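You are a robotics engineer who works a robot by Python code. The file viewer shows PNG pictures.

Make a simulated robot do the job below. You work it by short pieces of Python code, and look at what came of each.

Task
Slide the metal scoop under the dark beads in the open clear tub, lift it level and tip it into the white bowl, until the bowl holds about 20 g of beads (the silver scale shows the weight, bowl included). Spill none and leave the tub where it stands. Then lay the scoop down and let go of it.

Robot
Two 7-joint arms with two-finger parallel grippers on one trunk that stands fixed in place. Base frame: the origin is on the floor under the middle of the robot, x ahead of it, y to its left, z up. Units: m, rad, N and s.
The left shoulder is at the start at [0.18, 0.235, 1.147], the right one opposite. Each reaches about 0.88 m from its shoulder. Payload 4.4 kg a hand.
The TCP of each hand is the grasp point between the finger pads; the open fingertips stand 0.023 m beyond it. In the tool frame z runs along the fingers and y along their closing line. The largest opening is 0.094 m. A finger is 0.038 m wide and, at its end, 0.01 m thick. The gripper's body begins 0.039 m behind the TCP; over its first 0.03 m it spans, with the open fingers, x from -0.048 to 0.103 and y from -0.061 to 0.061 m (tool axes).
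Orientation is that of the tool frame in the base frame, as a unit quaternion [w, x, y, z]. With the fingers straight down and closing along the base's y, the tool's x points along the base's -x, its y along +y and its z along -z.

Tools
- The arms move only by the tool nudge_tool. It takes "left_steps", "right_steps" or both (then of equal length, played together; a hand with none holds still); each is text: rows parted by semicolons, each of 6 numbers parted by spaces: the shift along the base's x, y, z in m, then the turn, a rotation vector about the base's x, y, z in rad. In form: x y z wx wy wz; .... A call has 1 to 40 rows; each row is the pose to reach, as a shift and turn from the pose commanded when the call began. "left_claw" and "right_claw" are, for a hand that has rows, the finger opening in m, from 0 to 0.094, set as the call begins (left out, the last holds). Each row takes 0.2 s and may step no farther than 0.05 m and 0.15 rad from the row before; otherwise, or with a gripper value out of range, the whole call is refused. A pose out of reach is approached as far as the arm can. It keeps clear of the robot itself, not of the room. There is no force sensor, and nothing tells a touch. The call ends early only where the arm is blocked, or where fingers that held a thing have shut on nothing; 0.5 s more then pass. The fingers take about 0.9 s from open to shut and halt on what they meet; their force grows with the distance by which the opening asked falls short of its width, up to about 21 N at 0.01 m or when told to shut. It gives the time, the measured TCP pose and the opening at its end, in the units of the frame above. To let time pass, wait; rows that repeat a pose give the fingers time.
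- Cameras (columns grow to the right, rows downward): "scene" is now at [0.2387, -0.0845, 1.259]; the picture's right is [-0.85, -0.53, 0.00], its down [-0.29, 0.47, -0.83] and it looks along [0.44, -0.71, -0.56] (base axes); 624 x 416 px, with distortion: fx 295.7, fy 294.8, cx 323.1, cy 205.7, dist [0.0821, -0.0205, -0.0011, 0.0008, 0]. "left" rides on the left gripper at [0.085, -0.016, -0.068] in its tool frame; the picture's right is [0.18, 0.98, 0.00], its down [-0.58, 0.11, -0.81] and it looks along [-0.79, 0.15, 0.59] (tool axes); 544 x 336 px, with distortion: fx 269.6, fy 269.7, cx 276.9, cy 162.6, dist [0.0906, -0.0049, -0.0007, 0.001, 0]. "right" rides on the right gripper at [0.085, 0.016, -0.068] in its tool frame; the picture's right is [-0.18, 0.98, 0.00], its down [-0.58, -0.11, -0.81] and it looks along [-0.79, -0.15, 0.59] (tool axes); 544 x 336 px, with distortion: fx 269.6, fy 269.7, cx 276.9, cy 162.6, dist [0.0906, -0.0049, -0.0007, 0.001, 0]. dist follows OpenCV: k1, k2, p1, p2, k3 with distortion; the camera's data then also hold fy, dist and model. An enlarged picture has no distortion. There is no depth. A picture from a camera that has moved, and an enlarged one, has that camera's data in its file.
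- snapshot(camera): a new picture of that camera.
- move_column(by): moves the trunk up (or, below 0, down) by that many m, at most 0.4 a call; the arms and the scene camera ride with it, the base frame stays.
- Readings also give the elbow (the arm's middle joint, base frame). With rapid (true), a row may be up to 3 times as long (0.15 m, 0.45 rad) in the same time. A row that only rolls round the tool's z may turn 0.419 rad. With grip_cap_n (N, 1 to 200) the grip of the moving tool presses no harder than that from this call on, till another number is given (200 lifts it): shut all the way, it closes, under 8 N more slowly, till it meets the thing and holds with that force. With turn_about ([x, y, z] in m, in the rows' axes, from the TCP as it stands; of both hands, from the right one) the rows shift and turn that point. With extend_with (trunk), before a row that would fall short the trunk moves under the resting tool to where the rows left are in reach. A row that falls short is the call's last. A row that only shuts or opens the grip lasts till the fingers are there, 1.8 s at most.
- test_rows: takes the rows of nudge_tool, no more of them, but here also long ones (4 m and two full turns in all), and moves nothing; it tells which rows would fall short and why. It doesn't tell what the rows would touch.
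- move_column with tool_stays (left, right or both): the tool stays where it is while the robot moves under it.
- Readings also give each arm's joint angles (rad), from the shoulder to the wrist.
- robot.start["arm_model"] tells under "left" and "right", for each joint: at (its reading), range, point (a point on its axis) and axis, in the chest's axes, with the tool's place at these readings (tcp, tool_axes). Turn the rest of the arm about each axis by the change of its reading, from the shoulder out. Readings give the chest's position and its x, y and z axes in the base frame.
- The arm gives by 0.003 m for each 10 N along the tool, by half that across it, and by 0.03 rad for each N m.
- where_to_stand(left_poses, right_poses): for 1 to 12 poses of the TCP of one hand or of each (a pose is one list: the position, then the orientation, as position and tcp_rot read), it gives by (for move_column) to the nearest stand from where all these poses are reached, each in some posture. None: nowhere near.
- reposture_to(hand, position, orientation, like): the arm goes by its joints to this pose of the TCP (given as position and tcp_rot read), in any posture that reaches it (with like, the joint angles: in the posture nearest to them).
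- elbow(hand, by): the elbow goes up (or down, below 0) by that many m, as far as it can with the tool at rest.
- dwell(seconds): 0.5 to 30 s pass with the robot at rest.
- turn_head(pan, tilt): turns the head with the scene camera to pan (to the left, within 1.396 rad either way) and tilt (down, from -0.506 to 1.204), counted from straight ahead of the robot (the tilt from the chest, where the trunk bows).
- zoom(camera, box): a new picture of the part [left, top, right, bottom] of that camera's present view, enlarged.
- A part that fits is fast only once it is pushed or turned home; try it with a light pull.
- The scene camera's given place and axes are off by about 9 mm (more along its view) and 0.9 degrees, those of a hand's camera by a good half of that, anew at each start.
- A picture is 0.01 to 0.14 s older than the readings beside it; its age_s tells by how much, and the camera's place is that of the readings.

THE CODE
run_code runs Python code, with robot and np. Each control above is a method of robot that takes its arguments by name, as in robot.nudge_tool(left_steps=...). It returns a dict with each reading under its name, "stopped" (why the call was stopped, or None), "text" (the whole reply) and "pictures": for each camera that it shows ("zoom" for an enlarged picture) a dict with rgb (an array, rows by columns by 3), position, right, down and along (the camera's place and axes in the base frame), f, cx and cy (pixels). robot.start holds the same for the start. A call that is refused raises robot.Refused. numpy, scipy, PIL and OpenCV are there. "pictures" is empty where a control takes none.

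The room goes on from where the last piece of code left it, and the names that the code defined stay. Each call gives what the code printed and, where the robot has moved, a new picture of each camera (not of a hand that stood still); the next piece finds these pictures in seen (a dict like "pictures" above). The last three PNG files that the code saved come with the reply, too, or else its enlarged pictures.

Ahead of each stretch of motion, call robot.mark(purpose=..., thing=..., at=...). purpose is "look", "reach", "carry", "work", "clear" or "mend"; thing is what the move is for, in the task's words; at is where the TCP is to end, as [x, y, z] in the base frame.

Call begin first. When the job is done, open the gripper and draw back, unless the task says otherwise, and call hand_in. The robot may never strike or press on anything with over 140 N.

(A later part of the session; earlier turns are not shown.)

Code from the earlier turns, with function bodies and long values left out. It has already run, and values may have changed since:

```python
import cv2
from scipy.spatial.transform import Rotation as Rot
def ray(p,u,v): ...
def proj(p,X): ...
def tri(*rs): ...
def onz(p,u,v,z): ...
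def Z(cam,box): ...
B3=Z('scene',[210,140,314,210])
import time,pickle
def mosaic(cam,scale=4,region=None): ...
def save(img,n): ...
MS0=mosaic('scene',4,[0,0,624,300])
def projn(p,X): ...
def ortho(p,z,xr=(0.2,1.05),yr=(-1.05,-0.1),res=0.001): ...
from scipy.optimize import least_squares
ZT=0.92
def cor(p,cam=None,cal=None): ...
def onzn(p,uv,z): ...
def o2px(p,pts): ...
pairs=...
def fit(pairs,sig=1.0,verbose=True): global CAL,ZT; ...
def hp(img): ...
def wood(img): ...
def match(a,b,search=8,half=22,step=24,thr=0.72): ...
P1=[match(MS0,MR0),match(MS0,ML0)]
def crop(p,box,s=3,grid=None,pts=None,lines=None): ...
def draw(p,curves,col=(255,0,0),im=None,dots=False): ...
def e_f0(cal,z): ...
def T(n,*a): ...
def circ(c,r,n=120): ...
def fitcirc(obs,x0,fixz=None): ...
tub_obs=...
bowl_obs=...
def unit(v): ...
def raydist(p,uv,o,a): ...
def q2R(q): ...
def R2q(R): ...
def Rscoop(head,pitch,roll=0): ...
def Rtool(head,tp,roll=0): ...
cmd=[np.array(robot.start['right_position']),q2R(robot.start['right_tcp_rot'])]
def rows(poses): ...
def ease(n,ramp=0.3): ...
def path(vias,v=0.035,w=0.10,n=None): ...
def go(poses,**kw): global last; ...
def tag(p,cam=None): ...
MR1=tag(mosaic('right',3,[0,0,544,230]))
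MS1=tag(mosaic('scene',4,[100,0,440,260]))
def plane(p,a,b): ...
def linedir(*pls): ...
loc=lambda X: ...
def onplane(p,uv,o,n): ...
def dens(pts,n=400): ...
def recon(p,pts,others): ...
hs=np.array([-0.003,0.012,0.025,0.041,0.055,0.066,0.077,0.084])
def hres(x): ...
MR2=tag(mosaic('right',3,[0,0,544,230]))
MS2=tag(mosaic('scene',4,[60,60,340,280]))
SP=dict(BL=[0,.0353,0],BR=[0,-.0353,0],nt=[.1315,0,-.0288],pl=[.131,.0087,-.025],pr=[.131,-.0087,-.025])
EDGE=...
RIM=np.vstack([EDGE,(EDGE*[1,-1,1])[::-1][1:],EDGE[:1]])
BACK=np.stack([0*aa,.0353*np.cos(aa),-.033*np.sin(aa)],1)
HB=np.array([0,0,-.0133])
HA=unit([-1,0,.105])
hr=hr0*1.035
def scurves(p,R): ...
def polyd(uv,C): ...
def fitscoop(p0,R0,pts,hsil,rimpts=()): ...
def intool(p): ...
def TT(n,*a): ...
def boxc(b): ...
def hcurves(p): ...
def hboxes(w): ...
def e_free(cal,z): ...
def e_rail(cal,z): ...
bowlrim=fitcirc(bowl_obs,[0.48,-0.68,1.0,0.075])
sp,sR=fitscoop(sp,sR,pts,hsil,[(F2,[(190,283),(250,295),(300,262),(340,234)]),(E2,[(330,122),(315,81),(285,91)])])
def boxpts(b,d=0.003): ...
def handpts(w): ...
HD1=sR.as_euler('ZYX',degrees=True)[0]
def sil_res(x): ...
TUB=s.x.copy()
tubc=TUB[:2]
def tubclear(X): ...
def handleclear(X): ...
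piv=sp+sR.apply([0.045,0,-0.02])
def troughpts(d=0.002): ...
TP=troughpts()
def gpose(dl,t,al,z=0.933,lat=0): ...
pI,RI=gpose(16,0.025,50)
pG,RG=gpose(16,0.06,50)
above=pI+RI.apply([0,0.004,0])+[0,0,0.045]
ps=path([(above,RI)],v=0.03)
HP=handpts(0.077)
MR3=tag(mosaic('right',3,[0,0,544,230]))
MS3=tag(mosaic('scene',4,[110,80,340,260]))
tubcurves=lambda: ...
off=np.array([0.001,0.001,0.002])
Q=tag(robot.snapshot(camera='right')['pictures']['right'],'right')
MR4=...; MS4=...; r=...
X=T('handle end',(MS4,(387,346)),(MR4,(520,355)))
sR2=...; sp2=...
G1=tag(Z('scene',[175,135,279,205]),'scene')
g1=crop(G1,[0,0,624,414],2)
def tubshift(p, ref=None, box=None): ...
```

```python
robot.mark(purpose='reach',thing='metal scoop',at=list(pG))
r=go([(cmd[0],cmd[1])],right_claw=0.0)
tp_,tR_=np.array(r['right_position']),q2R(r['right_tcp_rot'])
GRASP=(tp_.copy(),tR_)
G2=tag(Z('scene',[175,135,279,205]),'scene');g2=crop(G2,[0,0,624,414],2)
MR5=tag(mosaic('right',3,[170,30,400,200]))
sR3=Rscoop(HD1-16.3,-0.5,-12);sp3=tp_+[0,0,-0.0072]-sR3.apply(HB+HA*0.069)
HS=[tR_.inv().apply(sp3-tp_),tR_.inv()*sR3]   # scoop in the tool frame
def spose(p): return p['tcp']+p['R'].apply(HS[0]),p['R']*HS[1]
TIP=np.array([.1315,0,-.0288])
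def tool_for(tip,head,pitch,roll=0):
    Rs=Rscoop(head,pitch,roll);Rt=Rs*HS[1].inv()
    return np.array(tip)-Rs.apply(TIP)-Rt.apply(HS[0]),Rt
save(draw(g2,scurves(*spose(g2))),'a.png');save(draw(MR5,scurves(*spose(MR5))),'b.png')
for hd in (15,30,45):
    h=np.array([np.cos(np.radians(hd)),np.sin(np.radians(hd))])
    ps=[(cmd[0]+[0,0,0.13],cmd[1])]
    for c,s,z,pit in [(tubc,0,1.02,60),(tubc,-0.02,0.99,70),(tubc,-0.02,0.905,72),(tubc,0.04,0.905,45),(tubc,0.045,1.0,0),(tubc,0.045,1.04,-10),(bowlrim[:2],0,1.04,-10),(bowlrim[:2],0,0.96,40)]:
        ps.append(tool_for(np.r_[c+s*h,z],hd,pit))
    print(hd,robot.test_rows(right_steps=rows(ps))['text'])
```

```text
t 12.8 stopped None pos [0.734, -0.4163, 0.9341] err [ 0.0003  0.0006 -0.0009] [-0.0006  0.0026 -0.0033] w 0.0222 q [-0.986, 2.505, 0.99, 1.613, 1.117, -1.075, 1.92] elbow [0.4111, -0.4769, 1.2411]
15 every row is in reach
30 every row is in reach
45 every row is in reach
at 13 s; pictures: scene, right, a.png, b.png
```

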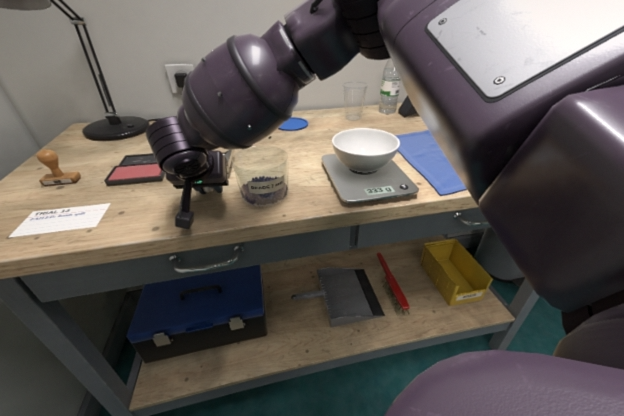

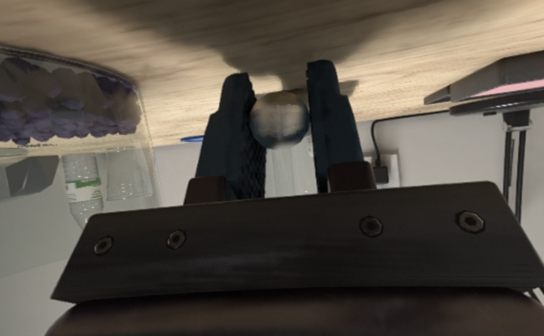

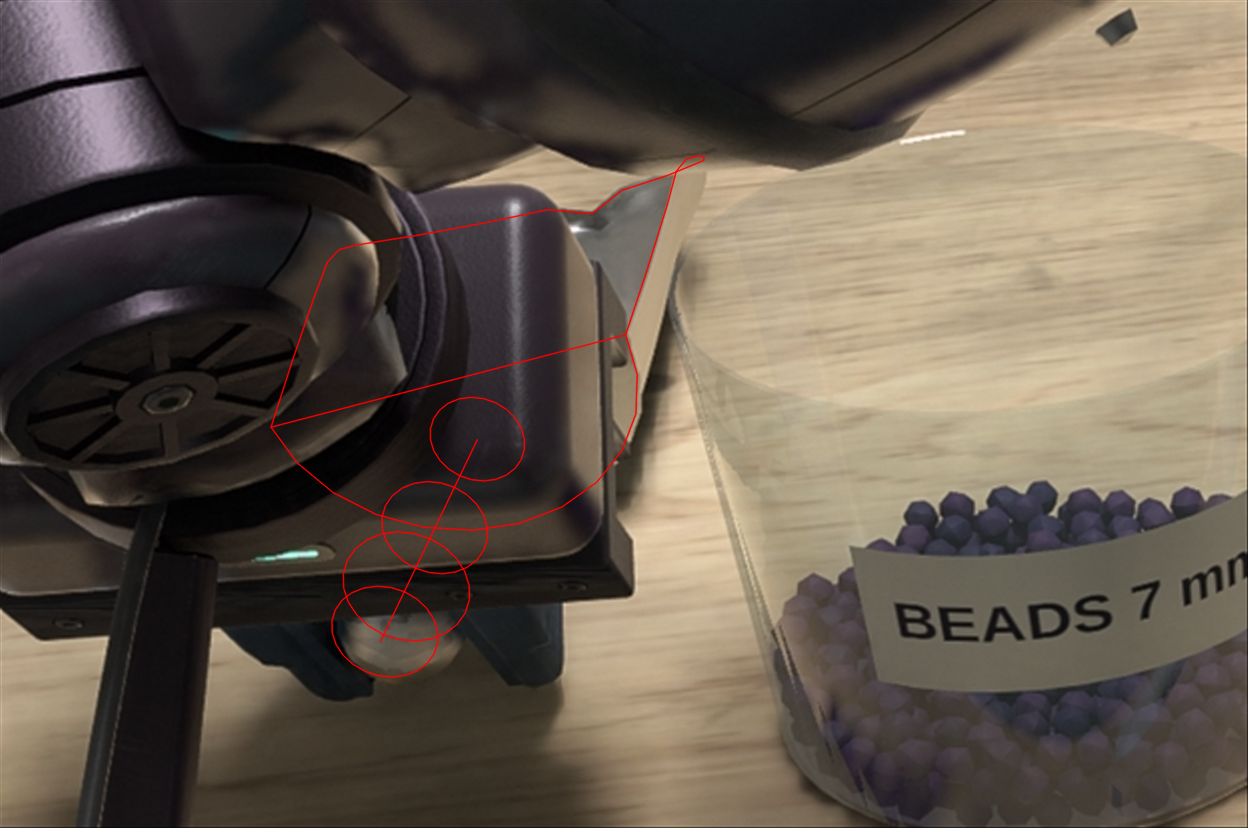

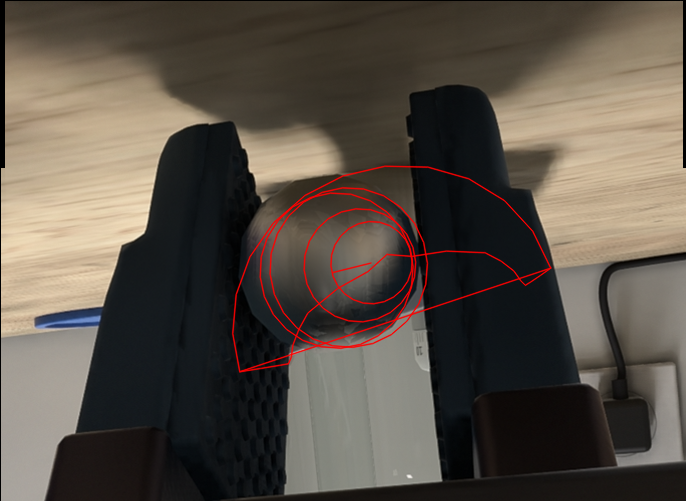

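```python
J=T('jug handle top',(MS0,(850,380)),(MR1,(708,553)),(MR2,(752,528)))
print('jug near base',onzn(cor(MS0),(884,568),ZT),onzn(cor(MR1),(692,368),ZT),'tip',sp3+sR3.apply(TIP))
HD=25;hv=np.array([np.cos(np.radians(HD)),np.sin(np.radians(HD))])
def tubpose(s,z,pit,lat=0,roll=0): return tool_for(np.r_[tubc+s*hv+lat*np.array([-hv[1],hv[0]]),z],HD,pit,roll)
Rh=Rscoop(HD1-16,0)
v1=(cmd[0]+Rh.apply([-0.02,0.008,0.075]),cmd[1])
v2=(np.array([0.675,-0.42,1.16]),Rscoop(-22,28,-6)*HS[1].inv())
v3=tubpose(-0.012,1.02,64)
ps=path([v1,v2,v3],v=0.035,w=0.11)
HPc=handpts(0.023)
for p,R in ps:
    X=p+R.apply(HS[0]+HS[1].apply(TP));print(p,p+R.apply(HS[0]+HS[1].apply(TIP)),round(tubclear(X),3),round(tubclear(p+R.apply(HPc)),3))
print(robot.test_rows(right_steps=rows(ps))['text'])
```

```text
jug handle top [ 0.8512 -0.6012  1.04  ] [0.0008, 0.0018, 0.0023]
jug near base [ 0.8792 -0.6241  0.9   ] [ 0.8756 -0.6292  0.9   ] tip [ 0.8591 -0.5728  0.9064]
[ 0.7335 -0.4155  0.939 ] [ 0.8592 -0.5715  0.9115] 0.058 0.011
[ 0.7328 -0.4113  0.9505] [ 0.8585 -0.5674  0.9231] 0.056 0.014
[ 0.7315 -0.405   0.9687] [ 0.8572 -0.5611  0.9413] 0.054 0.023
[ 0.7292 -0.3986  0.9916] [ 0.8549 -0.5547  0.9642] 0.051 0.039
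[ 0.7259 -0.3965  1.0163] [ 0.8517 -0.5524  0.9885] 0.053 0.043
[ 0.7208 -0.3976  1.043 ] [ 0.8501 -0.5492  1.0086] 0.06 0.047
[ 0.7139 -0.4     1.071 ] [ 0.85   -0.5415  1.0221] 0.071 0.063
[ 0.7057 -0.4037  1.0977] [ 0.8491 -0.5294  1.0303] 0.084 0.084
[ 0.6967 -0.4081  1.1217] [ 0.8456 -0.5141  1.035 ] 0.095 0.106
[ 0.6873 -0.4131  1.1418] [ 0.8385 -0.4982  1.0379] 0.103 0.125
[ 0.6779 -0.4183  1.1566] [ 0.8287 -0.4853  1.0395] 0.106 0.14
[ 0.6687 -0.4239  1.1664] [ 0.8173 -0.4775  1.0401] 0.105 0.151
[ 0.6592 -0.4306  1.1754] [ 0.8038 -0.4715  1.04  ] 0.1 0.161
[ 0.6493 -0.4385  1.1837] [ 0.7879 -0.4672  1.0392] 0.093 0.171
[ 0.6391 -0.4476  1.1913] [ 0.7697 -0.4647  1.0378] 0.082 0.179
[ 0.6285 -0.4577  1.198 ] [ 0.7492 -0.4639  1.0358] 0.07 0.184
[ 0.6176 -0.4687  1.2036] [ 0.7266 -0.4652  1.0332] 0.056 0.189
[ 0.6069 -0.48    1.2078] [ 0.703  -0.4683  1.0302] 0.045 0.192
[ 0.5971 -0.4908  1.2105] [ 0.6803 -0.4728  1.0271] 0.041 0.194
[ 0.5886 -0.5002  1.2121] [ 0.6603 -0.4778  1.0243] 0.038 0.194
[ 0.5821 -0.5075  1.2127] [ 0.6446 -0.4823  1.022 ] 0.036 0.195
[ 0.578  -0.5122  1.2128] [ 0.6347 -0.4855  1.0205] 0.035 0.195
[ 0.5767 -0.5137  1.2129] [ 0.6313 -0.4866  1.02  ] 0.034 0.195
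every row is in reach
at 13 s; pictures: scene
```

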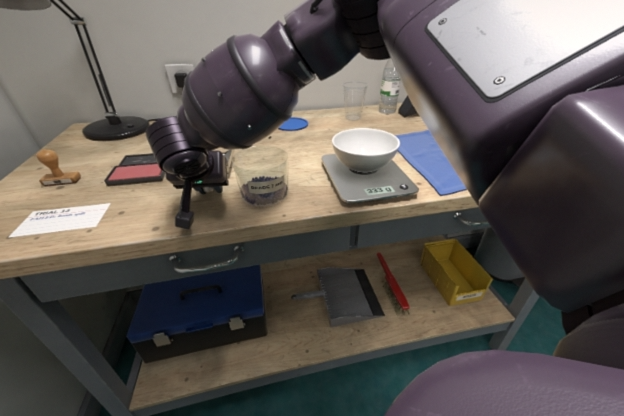

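```python
v1=(cmd[0]+Rh.apply([-0.03,0.008,0.075]),cmd[1])
ps=path([v1,v2,v3],v=0.035,w=0.11)
robot.mark(purpose='carry',thing='metal scoop',at=list(v3[0]))
r=go(ps)
MR6=tag(mosaic('right',3,[100,0,460,230]))
MS6=tag(mosaic('scene',5,[205,0,370,225]))
save(draw(MS6,scurves(*spose(MS6))+tubcurves()),'a.png');save(draw(MR6,scurves(*spose(MR6))+tubcurves()),'b.png');save(MS6['rgb'],'c.png')
```

```text
t 17.8 stopped None pos [0.5767, -0.5137, 1.2134] err [0.     0.     0.0005] [-0.0025 -0.0056 -0.001 ] w 0.0222 q [-0.183, 2.307, 0.529, 1.304, 2.232, -2.009, -0.183] elbow [0.2996, -0.5171, 1.3395]
at 18 s; pictures: scene, right, a.png, b.png, c.png
```

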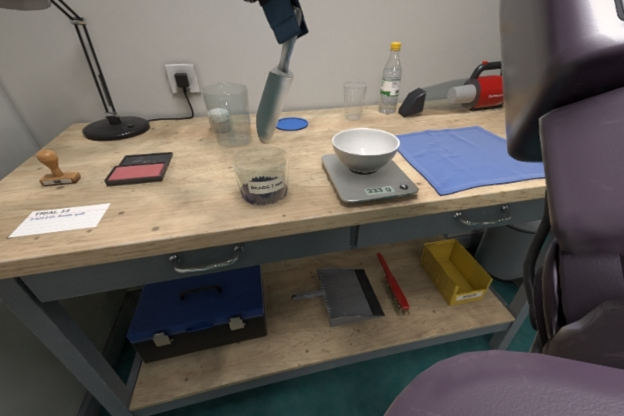

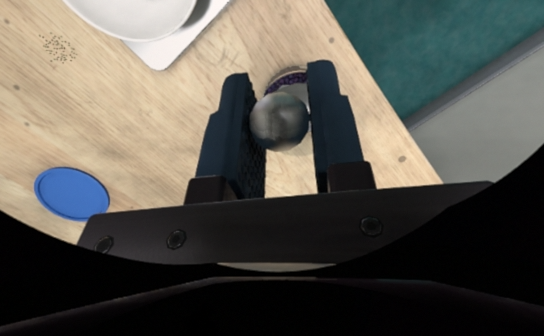

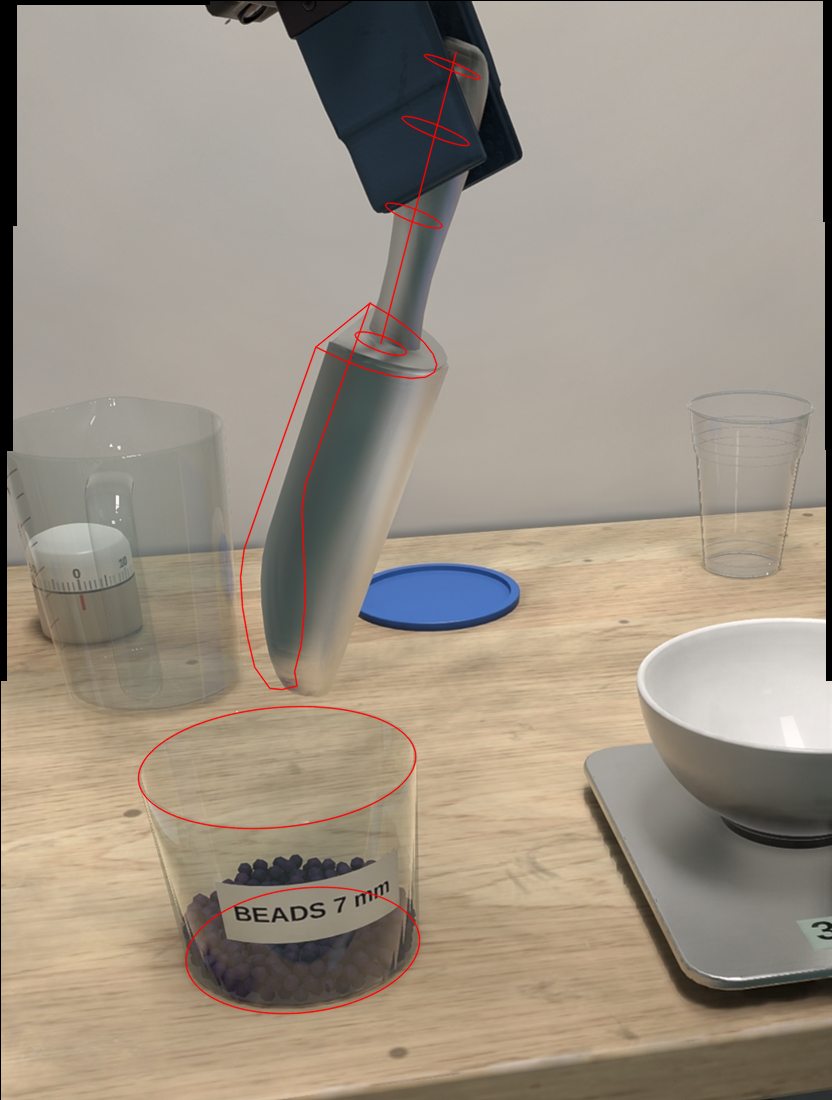

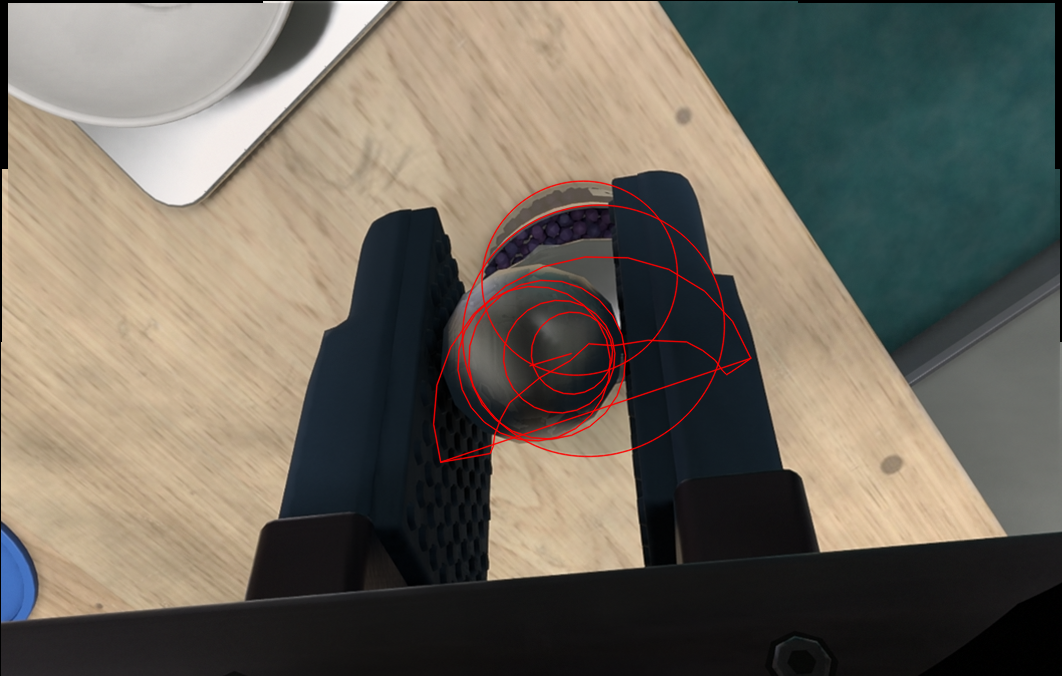

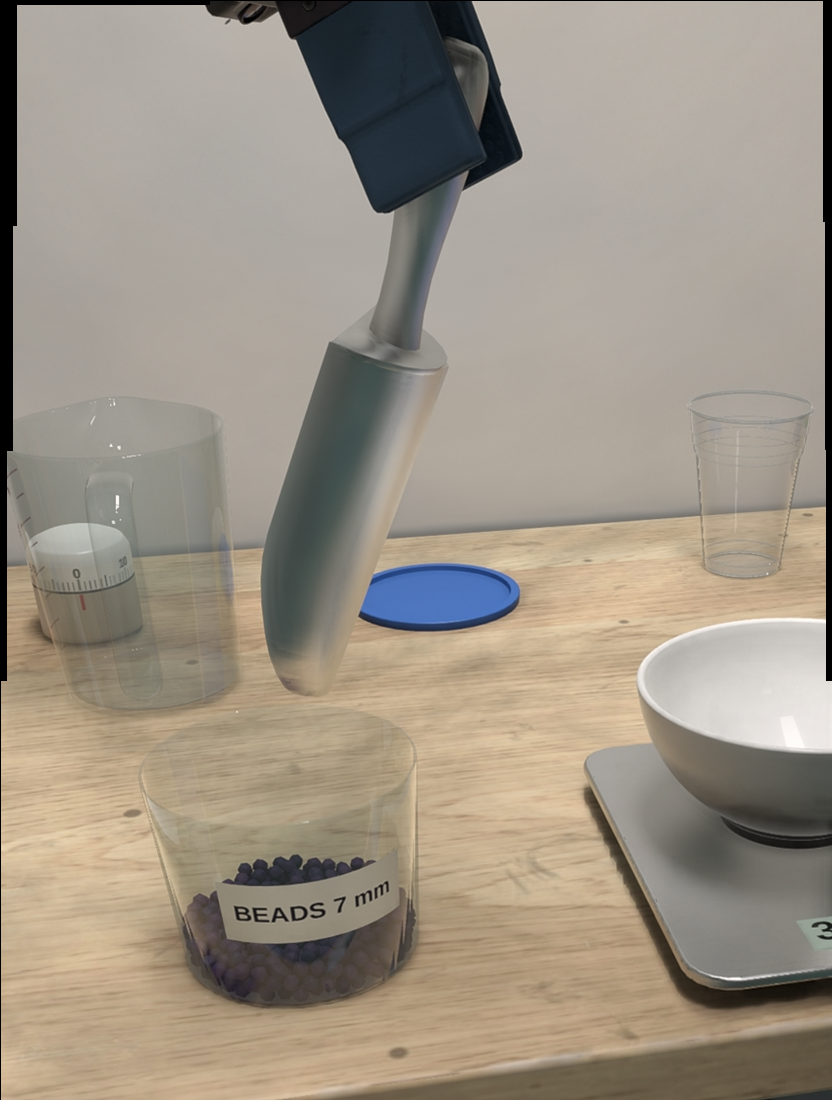

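```python
P1.append(match(MS0,MR6,search=10))
fit(P1+pairs,1.5)
H1=tag(Z('scene',[235,0,339,70]),'scene');h1=crop(H1,[60,0,500,414],2.5)
save(draw(h1,hcurves(h1)[:24]),'a.png')
a=crop(MR5,[200,100,480,400],3);b=crop(MR6,[200+MR6['cx']-MR5['cx'],100+MR6['cy']-MR5['cy'],480+MR6['cx']-MR5['cx'],400+MR6['cy']-MR5['cy']],3)
gam=lambda im,g=0.6:(255*(im/255.)**g).astype(np.uint8)
save(gam(np.hstack([a['rgb'][:895],b['rgb'][:895]])),'b.png');r5,r6=a,b
s6=crop(MS6,[230,280,480,720],2.6);save(s6['rgb'],'c.png')
```

```text
matches 34
{'scene': array([-0.0068,  0.0007,  0.013 , -0.028 , -0.0021, -0.0001]), 'right': array([-0.0035,  0.0031,  0.0023, -0.005 , -0.0009, -0.0058]), 'left': array([-0.0007,  0.0036, -0.004 , -0.0036, -0.0023, -0.004 ])} 0.899930878842141
[0.27, 0.18, 0.59, 0.27, 0.29, 0.53, 0.23, 0.07, 0.66, 0.9, 0.59, 1.54, 0.92, 0.81]
sd [0.0007 0.0006 0.0009 0.0009 0.001  0.0013 0.0006 0.0005 0.0006 0.0009 0.001  0.001  0.0019 0.0024 0.0017 0.0039 0.0031 0.0036 0.0006]
at 18 s; pictures: a.png, b.png, c.png
```

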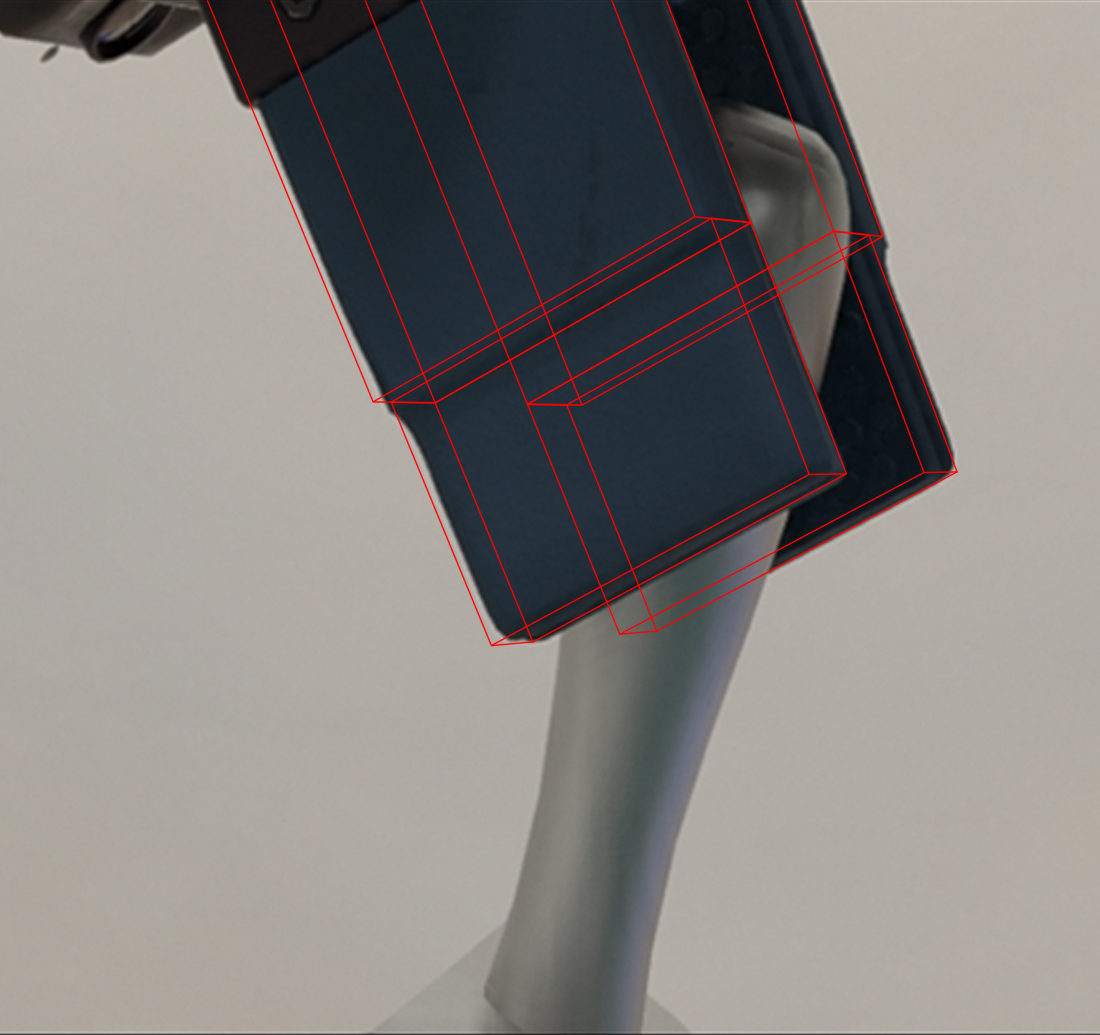

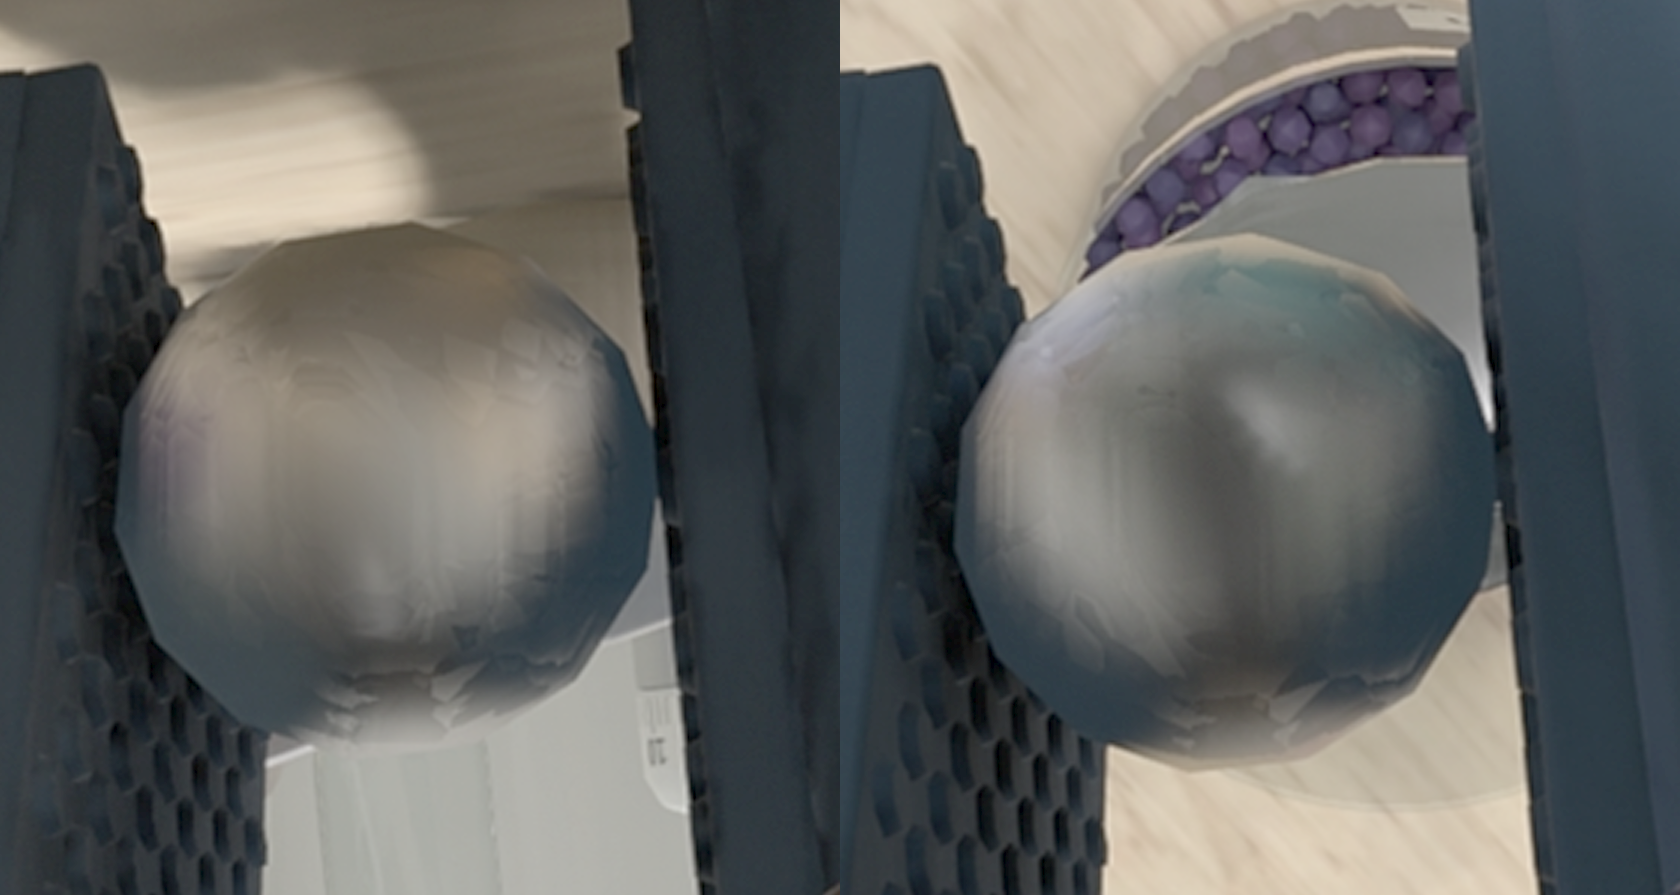

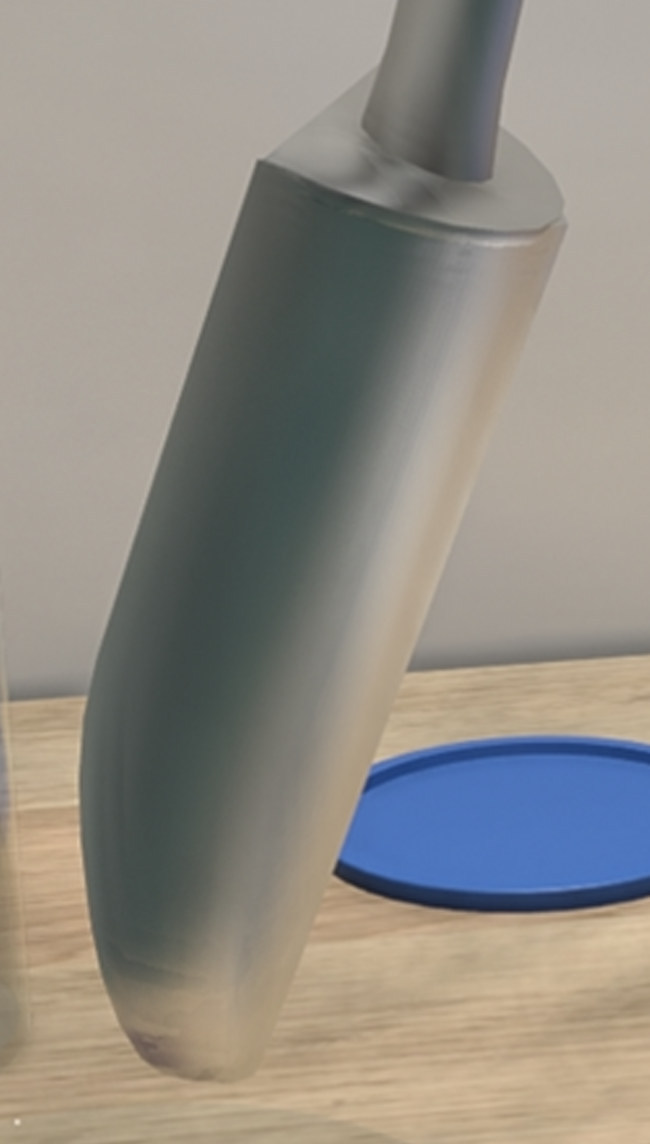

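```python
SP['keel']=[0,0,-.0337];SP['hend']=list(HB+HA*0.076)
from scipy.spatial import ConvexHull
TPo=np.vstack([TP,RIM,BACK])
def fitHS(pts,hsil,rim,hull,x0=None,prior=None):
    def mk(x): return [HS[0]+x[:3],Rot.from_rotvec(x[3:])*HS[1]]
    def res(x):
        h=mk(x);r=[]
        P=lambda im:(im['tcp']+im['R'].apply(h[0]),im['R']*h[1])
        for im,n,uv in pts:
            p,R=P(im);c=cor(im);X=p+R.apply(SP[n]);r+=list((projn(c,X)-uv)*((X-c['position'])@c['along'])/c['f'])
        for im,uvs in hsil:
            p,R=P(im)
            for uv in uvs:
                t,d=raydist(im,uv,p+R.apply(HB),R.apply(HA));r.append(abs(d)-np.interp(t,hs,hr))
        for im,uvs in rim:
            p,R=P(im);c=cor(im);C=projn(c,p+R.apply(np.array([SP['BL'],SP['BR']])));k=((p-c['position'])@c['along'])/c['f']
            for uv in uvs: r.append(polyd(np.array(uv,float),C)*k)
        for im,uvs in hull:
            p,R=P(im);c=cor(im);Hh=ConvexHull(projn(c,p+R.apply(TPo))).equations;k=((p+R.apply([.07,0,0])-c['position'])@c['along'])/c['f']
            for uv in uvs: r.append((Hh@np.r_[uv,1]).max()*k)
        r.append((h[0]+h[1].apply(HB+HA*0.068))[1])
        return np.array(r)
    s=least_squares(res,np.zeros(6),x_scale=[.01]*3+[.1]*3,diff_step=None)
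    print(np.round(s.fun*1e3,1));print('sd',np.sqrt(np.diag(np.linalg.inv(s.jac.T@s.jac)))*0.0006)
    return mk(s.x)
HS0=list(HS)
HS=fitHS([(s6,'BL',(258,160)),(r6,'keel',(405,176)),(r6,'hend',(385,502))],
 [(h1,[(560,645),(540,795),(515,905),(765,585),(678,835),(652,960),(845,265),(822,380)])],[(r6,[(655,588)])],
 [(s6,[(180,400),(100,650),(83,740),(82,840),(98,960),(125,1035),(170,1075),(230,1080),(262,1060),(335,870),(410,670),(490,440),(566,225),(375,70),(530,150)])])
def showHS(h):
    R=GRASP[1]*h[1];print('as at grasp: euler',R.as_euler('ZYX',degrees=True),'tool yaw',HD1-16,'TCP in scoop',h[1].inv().apply(-h[0]))
showHS(HS0);showHS(HS)
p,R=spose(MS6);print('tip',p+R.apply(TIP),R.as_euler('ZYX',degrees=True))
save(draw(s6,scurves(*spose(s6))),'a.png');save(gam(draw(r6,scurves(*spose(r6))+tubcurves())),'b.png')
sc=MS0['f']/MS6['f'];j6=crop(MS6,[0,380,260,730],2)
x0=MS0['cx']-MS6['cx']*sc;y0=MS0['cy']+(380-MS6['cy'])*sc;j0=crop(MS0,[x0,y0,x0+260*sc,y0+350*sc],2/sc)
save(np.hstack([j0['rgb'][:695],j6['rgb'][:695]]),'c.png')
```

```text
[-0.1  0.2  0.7 -1.  -0.   0.4 -0.3 -0.4  0.2  0.3 -0.4  0.3  0.5  0.4  0.1  0.2  0.3 -0.3  0.1  0.9  0.7 -0.7  0.6  2.3 -0.4 -0.  -0.4 -0.5  0.9  0.  -0.6]
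sd [0.0003 0.0005 0.0002 0.0059 0.003  0.0093]
as at grasp: euler [-50.0148  -0.5    -12.    ] tool yaw -49.71482330322259 TCP in scoop [-0.0686 -0.0015  0.0009]
as at grasp: euler [-49.0229   2.18   -11.5504] tool yaw -49.71482330322259 TCP in scoop [-0.0662 -0.0012  0.0023]
tip [ 0.6208 -0.4868  1.0201] [28.1179 66.1579  3.2016]
at 18 s; pictures: a.png, b.png, c.png
```

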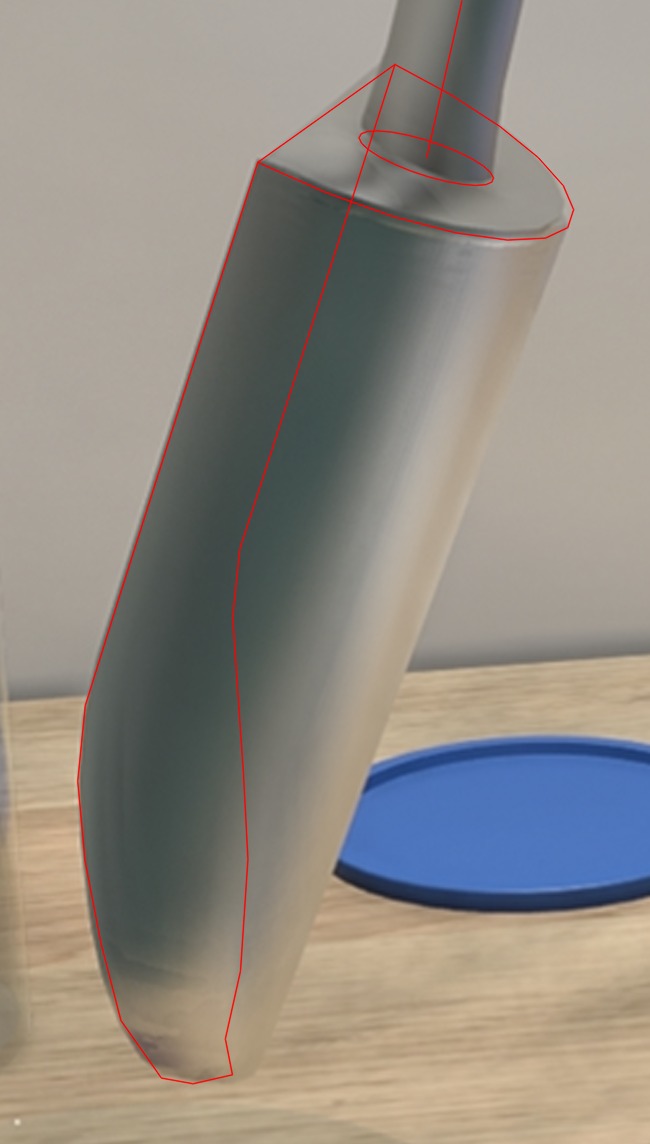

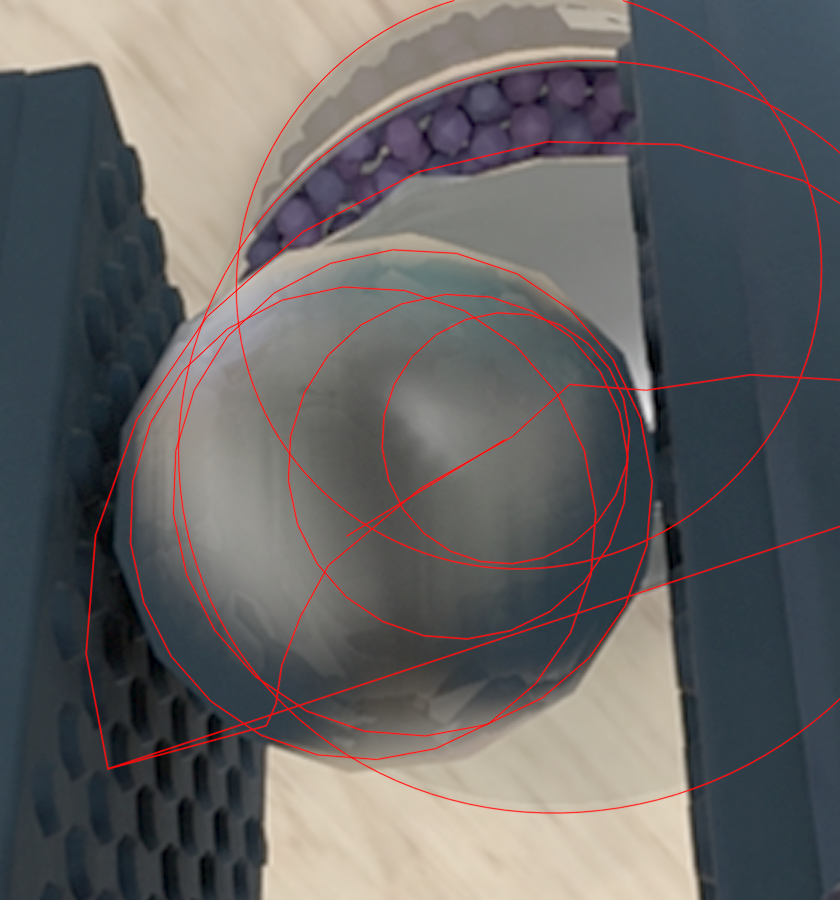

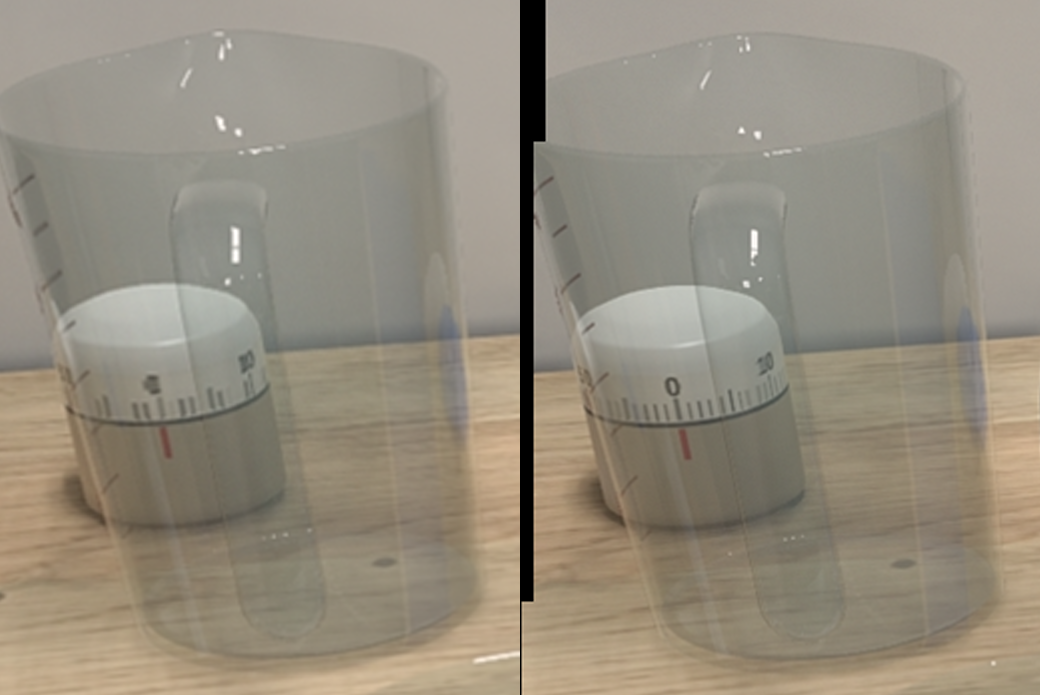

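```python
tub_obs.append((r6,[(243,275),(300,198),(400,112),(500,72),(600,62),(450,790),(560,806),(670,792)]))
s=least_squares(sil_res,TUB);print(s.x,np.round(s.fun*1e3,1));TUB=s.x.copy();tubc=TUB[:2]
bowl_obs.append((MR6,[(8,93),(60,116),(130,127),(200,113),(260,68),(292,5)]))
bowlrim=fitcirc(bowl_obs,[0.48,-0.68,1.0,0.075])
def hw_(u): return np.interp(u,[0,.057,.092,.1315],[.0353,.0375,.0385,.0385])
def dep_(u): return np.interp(u,[0,.10,.118,.1315],[.033,.033,.0315,.0275])
KEEL=np.array([[u,0,w] for u,w in [(0,-.0337),(.03,-.0337),(.06,-.0337),(.09,-.0337),(.11,-.0335),(.125,-.033),(.130,-.0315)]])
KEEL=np.stack([np.linspace(0,.13,131),np.zeros(131),np.interp(np.linspace(0,.13,131),KEEL[:,0],KEEL[:,2])],1)
TPo=np.vstack([troughpts(0.001),dens(RIM[:-1],300),BACK,KEEL])
RIN=lambda z:np.interp(z,[ZT,TUB[4]],[TUB[2]-0.0015,TUB[3]-0.0015])
def srange(z,pit):
    X=Rscoop(0,pit).apply(TPo-TIP)+[0,0,z];low=X[:,2].min();X=X[X[:,2]<TUB[4]+0.001]
    if len(X)==0: return -1,1,low
    hx=np.sqrt(RIN(X[:,2])**2-X[:,1]**2)
    return (-hx-X[:,0]).max(),(hx-X[:,0]).min(),low
for z in (0.906,0.915,0.925,0.935,0.945,0.955,0.965,0.975,0.985):
    print(z,' '.join('%d:[%.0f,%.0f]'%(p,*(np.array(srange(z,p)[:2])*1e3)) for p in (75,70,65,60,55,50,45,40,35,30,25,20,15,10,5) if srange(z,p)[0]<srange(z,p)[1]))
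import shutil,os;print(shutil.which('gcc'),shutil.which('cc'),os.cpu_count())
for uv in [(275,101),(240,102),(150,247),(400,267),(490,258)]:
    o,d=ray(cor(MR2),*uv);t=np.linspace(0.05,0.4,3501);X=o+d*t[:,None];rr=np.linalg.norm(X[:,:2]-tubc,axis=1);i=np.where(rr<0.0455)[0];print(uv,X[i[0],2],X[i[-1],2])
m=crop(MR2,[60,60,560,300],2.5);save(gam(m['rgb']),'a.png')
```

```text
[ 0.6418 -0.4811  0.0501  0.0545  0.9877] [-0.4  0.2  0.8  0.1 -1.1 -0.3 -0.   0.4  1.4  1.1  0.5  0.   0.5  0.4  1.2 -0.1  0.  -0.6 -0.7 -1.8 -0.2  0.2 -0.5  0.4 -0.1 -0.2 -0.8  0.8 -0.2  0.1 -0.1
  0.3 -0.   0.2 -0.7  0.1  0.1  0.3 -0.2  0.8 -1.3 -0.8 -0.8 -0.3 -0.2 -0.2 -0.3 -0.3 -0.1]
[ 0.5004 -0.6708  0.9858  0.075 ] 0.0025717510243967595
0.906 75:[-26,22] 70:[-18,26] 65:[-9,30] 60:[0,34] 55:[10,37] 50:[22,39] 45:[36,41]
0.915 75:[-28,22] 70:[-21,27] 65:[-13,31] 60:[-5,35] 55:[4,38] 50:[15,40] 45:[27,42] 40:[42,43]
0.925 75:[-31,23] 70:[-25,28] 65:[-18,32] 60:[-11,35] 55:[-3,38] 50:[6,40] 45:[17,42] 40:[30,44]
0.935 75:[-34,24] 70:[-28,28] 65:[-23,32] 60:[-16,36] 55:[-10,39] 50:[-2,41] 45:[7,43] 40:[18,45] 35:[32,46]
0.945 75:[-36,25] 70:[-32,29] 65:[-27,33] 60:[-22,37] 55:[-17,40] 50:[-10,42] 45:[-2,44] 40:[6,45] 35:[17,47] 30:[32,48]
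0.955 75:[-39,28] 70:[-36,32] 65:[-32,35] 60:[-28,38] 55:[-23,40] 50:[-19,42] 45:[-12,44] 40:[-6,46] 35:[3,47] 30:[15,49] 25:[30,49]
0.965 75:[-42,32] 70:[-39,35] 65:[-37,37] 60:[-34,39] 55:[-31,41] 50:[-27,43] 45:[-23,45] 40:[-17,47] 35:[-11,48] 30:[-2,49] 25:[9,50] 20:[26,50]
0.975 75:[-45,39] 70:[-43,40] 65:[-42,42] 60:[-40,43] 55:[-38,44] 50:[-36,45] 45:[-33,47] 40:[-30,48] 35:[-25,49] 30:[-20,50] 25:[-12,50] 20:[-1,51] 15:[16,51]
0.985 75:[-48,47] 70:[-48,47] 65:[-47,48] 60:[-46,48] 55:[-46,49] 50:[-45,49] 45:[-43,50] 40:[-42,50] 35:[-40,50] 30:[-38,51] 25:[-34,51] 20:[-29,52] 15:[-21,52] 10:[-4,52] 5:[46,52]
None None 2
(275, 101) 0.9030498465831891 0.8680616263090897
(240, 102) 0.9031287650875158 0.8705120879817743
(150, 247) 0.9297858351353455 0.9201173333145622
(400, 267) 0.9385054000795058 0.9191542032159573
(490, 258) 0.9335354202839794 0.9215475504012637
at 18 s; pictures: a.png
```

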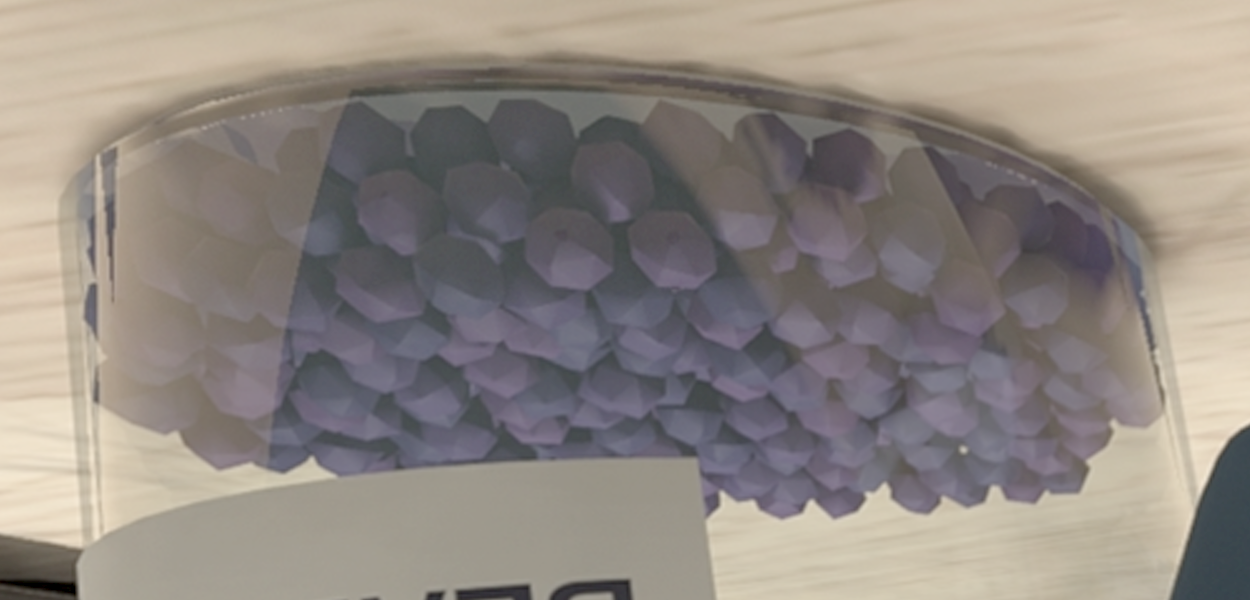

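```python
src=r'''
import numpy as np,pickle,sys
from scipy.spatial import cKDTree
from scipy.ndimage import map_coordinates
from scipy.interpolate import PchipInterpolator
D=pickle.load(open('sdf.pkl','rb'));G0,GS,F=D['g0'],D['gs'],D['F'];TIP=np.array([.1315,0,-.0288])
r=0.0035;m=4.5e-4;I=0.4*m*r*r;k=150.;c=0.16;kt=k*0.4;dt=2.5e-4
def cr(a,b): return np.stack([a[:,1]*b[:,2]-a[:,2]*b[:,1],a[:,2]*b[:,0]-a[:,0]*b[:,2],a[:,0]*b[:,1]-a[:,1]*b[:,0]],1)
def dot(a,b): return np.einsum('ij,ij->i',a,b)
def contact(n,pen,vr,wr,xi,mu,mr):
    vn=dot(vr,n);fn=np.maximum(k*pen-c*vn,0);vt=vr-vn[:,None]*n
    xi=xi+vt*dt;xi-=dot(xi,n)[:,None]*n
    ft=-kt*xi-0.03*vt;a=np.sqrt(dot(ft,ft))+1e-12;s=np.minimum(1,mu*fn/a)[:,None];ft*=s;xi*=s
    w=np.sqrt(dot(wr,wr))+1e-9;tr=-wr*np.minimum(mr*r*fn/w,I/dt/8)[:,None]
    return fn[:,None]*n+ft,-r*cr(n,ft),tr,xi
def Ry(p): p=np.radians(p);return np.array([[np.cos(p),0,np.sin(p)],[0,1,0],[-np.sin(p),0,np.cos(p)]])
def run(x,keys,mu=0.4,mr=0.05,mut=0.5,mtub=0.03):
    keys=np.array(keys,float);f=PchipInterpolator(keys[:,0],keys[:,1:]);ts=np.arange(0,keys[-1,0],dt);Q=f(ts);dQ=f(ts,1)
    x=x.copy();N=len(x);v=np.zeros((N,3));w=np.zeros((N,3));XI=np.zeros((N,N,3));XW=np.zeros((3,N,3));log=[];snaps=[]
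    tb=np.zeros(3);tv=np.zeros(3);acc=np.zeros(3);pi=None
    for it in range(len(ts)):
        if it%10==0:
            if pi is not None: XI[pi,pj]=xp
            P=cKDTree(x).query_pairs(2*r+0.0008,output_type='ndarray');pi,pj=P[:,0],P[:,1];xp=XI[pi,pj]
        d=x[pi]-x[pj];L=np.sqrt(dot(d,d));a=L<2*r;i=pi[a];j=pj[a];n=d[a]/L[a,None]
        fo,t,tr,xi=contact(n,2*r-L[a],v[i]-v[j]-r*cr(w[i]+w[j],n),w[i]-w[j],xp[a],mu,mr);xp[:]=0;xp[a]=xi
        ij=np.r_[i,j];ff=np.vstack([fo,-fo]);tt=np.vstack([t+tr,t-tr])
        Fo=np.stack([np.bincount(ij,ff[:,q],N) for q in range(3)],1).astype(float);To=np.stack([np.bincount(ij,tt[:,q],N) for q in range(3)],1).astype(float)
        i0=np.where(x[:,2]<0.003+r)[0]
        xy=x[:,:2]-tb[:2];rad=np.hypot(xy[:,0],xy[:,1]);pw=rad+r-(0.0486+0.05*x[:,2]);i1=np.where((pw>0)&(x[:,2]<0.088)&(pw<r))[0]
        R=Ry(Q[it,2]);tip=np.array([Q[it,0],0,Q[it,1]]);g=(((x-tip)@R+TIP-G0)/GS).T
        ds=map_coordinates(F[0],g,order=1,cval=1);i2=np.where(ds<r+0.0008)[0];g=g[:,i2]
        n2=np.stack([map_coordinates(F[q],g,order=1) for q in (1,2,3)],1)@R.T;n2/=np.linalg.norm(n2,axis=1)[:,None]+1e-9
        om=np.array([0,np.radians(dQ[it,2]),0]);rel=x[i2]-tip;v2=np.array([dQ[it,0],0,dQ[it,1]])+om[1]*np.stack([rel[:,2],0*rel[:,0],-rel[:,0]],1)
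        n1=np.c_[-xy[i1]/rad[i1,None],np.full(len(i1),0.05)]/1.00125
        ii=np.r_[i0,i1,i2];kk=np.r_[np.zeros(len(i0),int),np.ones(len(i1),int),np.full(len(i2),2)]
        n=np.vstack([np.tile([0,0,1.],(len(i0),1)),n1,n2]);pen=np.r_[0.003+r-x[i0,2],pw[i1],r+0.0008-ds[i2]]
        nb=len(i0)+len(i1);vb=np.vstack([np.tile(tv,(nb,1)),v2])
        fo,t,tr,xi=contact(n,pen,v[ii]-vb-r*cr(w[ii],n),w[ii],XW[kk,ii],mu,mr);XW[:]=0;XW[kk,ii]=xi
        np.add.at(Fo,ii,fo);np.add.at(To,ii,t+tr);Fo[:,2]-=m*9.81
        ftub=-fo[:nb].sum(0);tv[:2]+=ftub[:2]/mtub*dt;sp=np.hypot(*tv[:2]);dv=mut*max(0,mtub*9.81-ftub[2])/mtub*dt
        tv*=max(0,1-dv/(sp+1e-12));tb+=tv*dt
        grip=tip+R@(np.array([-.066,0,-.006])-TIP);fs=-fo[nb:];rel=x[i2]-grip
        acc+=[(rel[:,2]*fs[:,0]-rel[:,0]*fs[:,2]).sum(),fs[:,0].sum(),fs[:,2].sum()]
        v+=Fo*(dt/m);w+=To*(dt/I);x+=v*dt
        if it%400==399:
            l=(x-tip)@R+TIP;ins=(l[:,0]<0.131)&(l[:,0]>0)&((l[:,1]/.038)**2+(np.minimum(l[:,2],0)/.033)**2<1)&(l[:,2]<0.005)
            log.append([ts[it],*Q[it],*(acc/400),tb[0],ins.sum()]);acc[:]=0;snaps.append(x.copy())
    return x,np.array(log),snaps
if __name__=='__main__':
    for name,x,keys,kw in pickle.load(open(sys.argv[1],'rb')):
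        pickle.dump(run(x,keys,**kw),open('res_%s.pkl'%name,'wb'))
'''
open('dem.py','w').write(src)
def finepts():
    out=[]
    for u in np.arange(0,0.1316,0.0005):
        vmax=np.interp(u,EDGE[:,0],EDGE[:,1]);wmax=np.interp(u,EDGE[:,0],EDGE[:,2])
        a=np.linspace(-np.pi/2,np.pi/2,221);v=hw_(u)*np.sin(a);w=-dep_(u)*np.cos(a)
        m=(w<=wmax+1e-4) if u<0.112 else (abs(v)<=vmax)
        out.append(np.stack([np.full(m.sum(),u),v[m],w[m]],1))
    V,W=np.meshgrid(np.arange(-.036,.036,.0007),np.arange(-.034,0,.0007));m=(V/.0353)**2+(W/.033)**2<1
    out.append(np.stack([0*V[m],V[m],W[m]],1));return np.vstack(out)
fp=finepts();g0=np.array([-.006,-.046,-.041]);gs=0.001
Gd=g0+gs*np.stack(np.meshgrid(np.arange(146),np.arange(93),np.arange(49),indexing='ij'),-1)
dd,ix=cKDTree(fp).query(Gd.reshape(-1,3),distance_upper_bound=0.008);ok=np.isfinite(dd);ix[~ok]=0;dd[~ok]=0.008
nn=(Gd.reshape(-1,3)-fp[ix])/np.maximum(dd,1e-6)[:,None]
pickle.dump(dict(g0=g0,gs=gs,F=[dd.reshape(Gd.shape[:3])]+[nn[:,q].reshape(Gd.shape[:3]).copy() for q in range(3)]),open('sdf.pkl','wb'))
ns={'__name__':'dem'};exec(src,ns);demrun=ns['run']
rng=np.random.default_rng(0);gx=np.arange(-6,7)*0.0078
X0=np.array([[a,b,0.008+l*0.0078] for l in range(5) for a in gx+0.003*(l%2) for b in gx+0.003*(l%2) if np.hypot(a,b)<0.0445])[:370];X0+=rng.uniform(-3e-4,3e-4,X0.shape)
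t0=time.time();X0,lg,_=demrun(X0,[[0,0,0.2,60],[0.6,0,0.2,60]]);print(time.time()-t0,len(X0),np.percentile(X0[:,2],[50,80,90,97,100])+0.0035)
```

```text
1.4298479557037354 370 [0.0142 0.0186 0.0212 0.0222 0.0225]
at 18 s; pictures: none, as the robot has not moved
```

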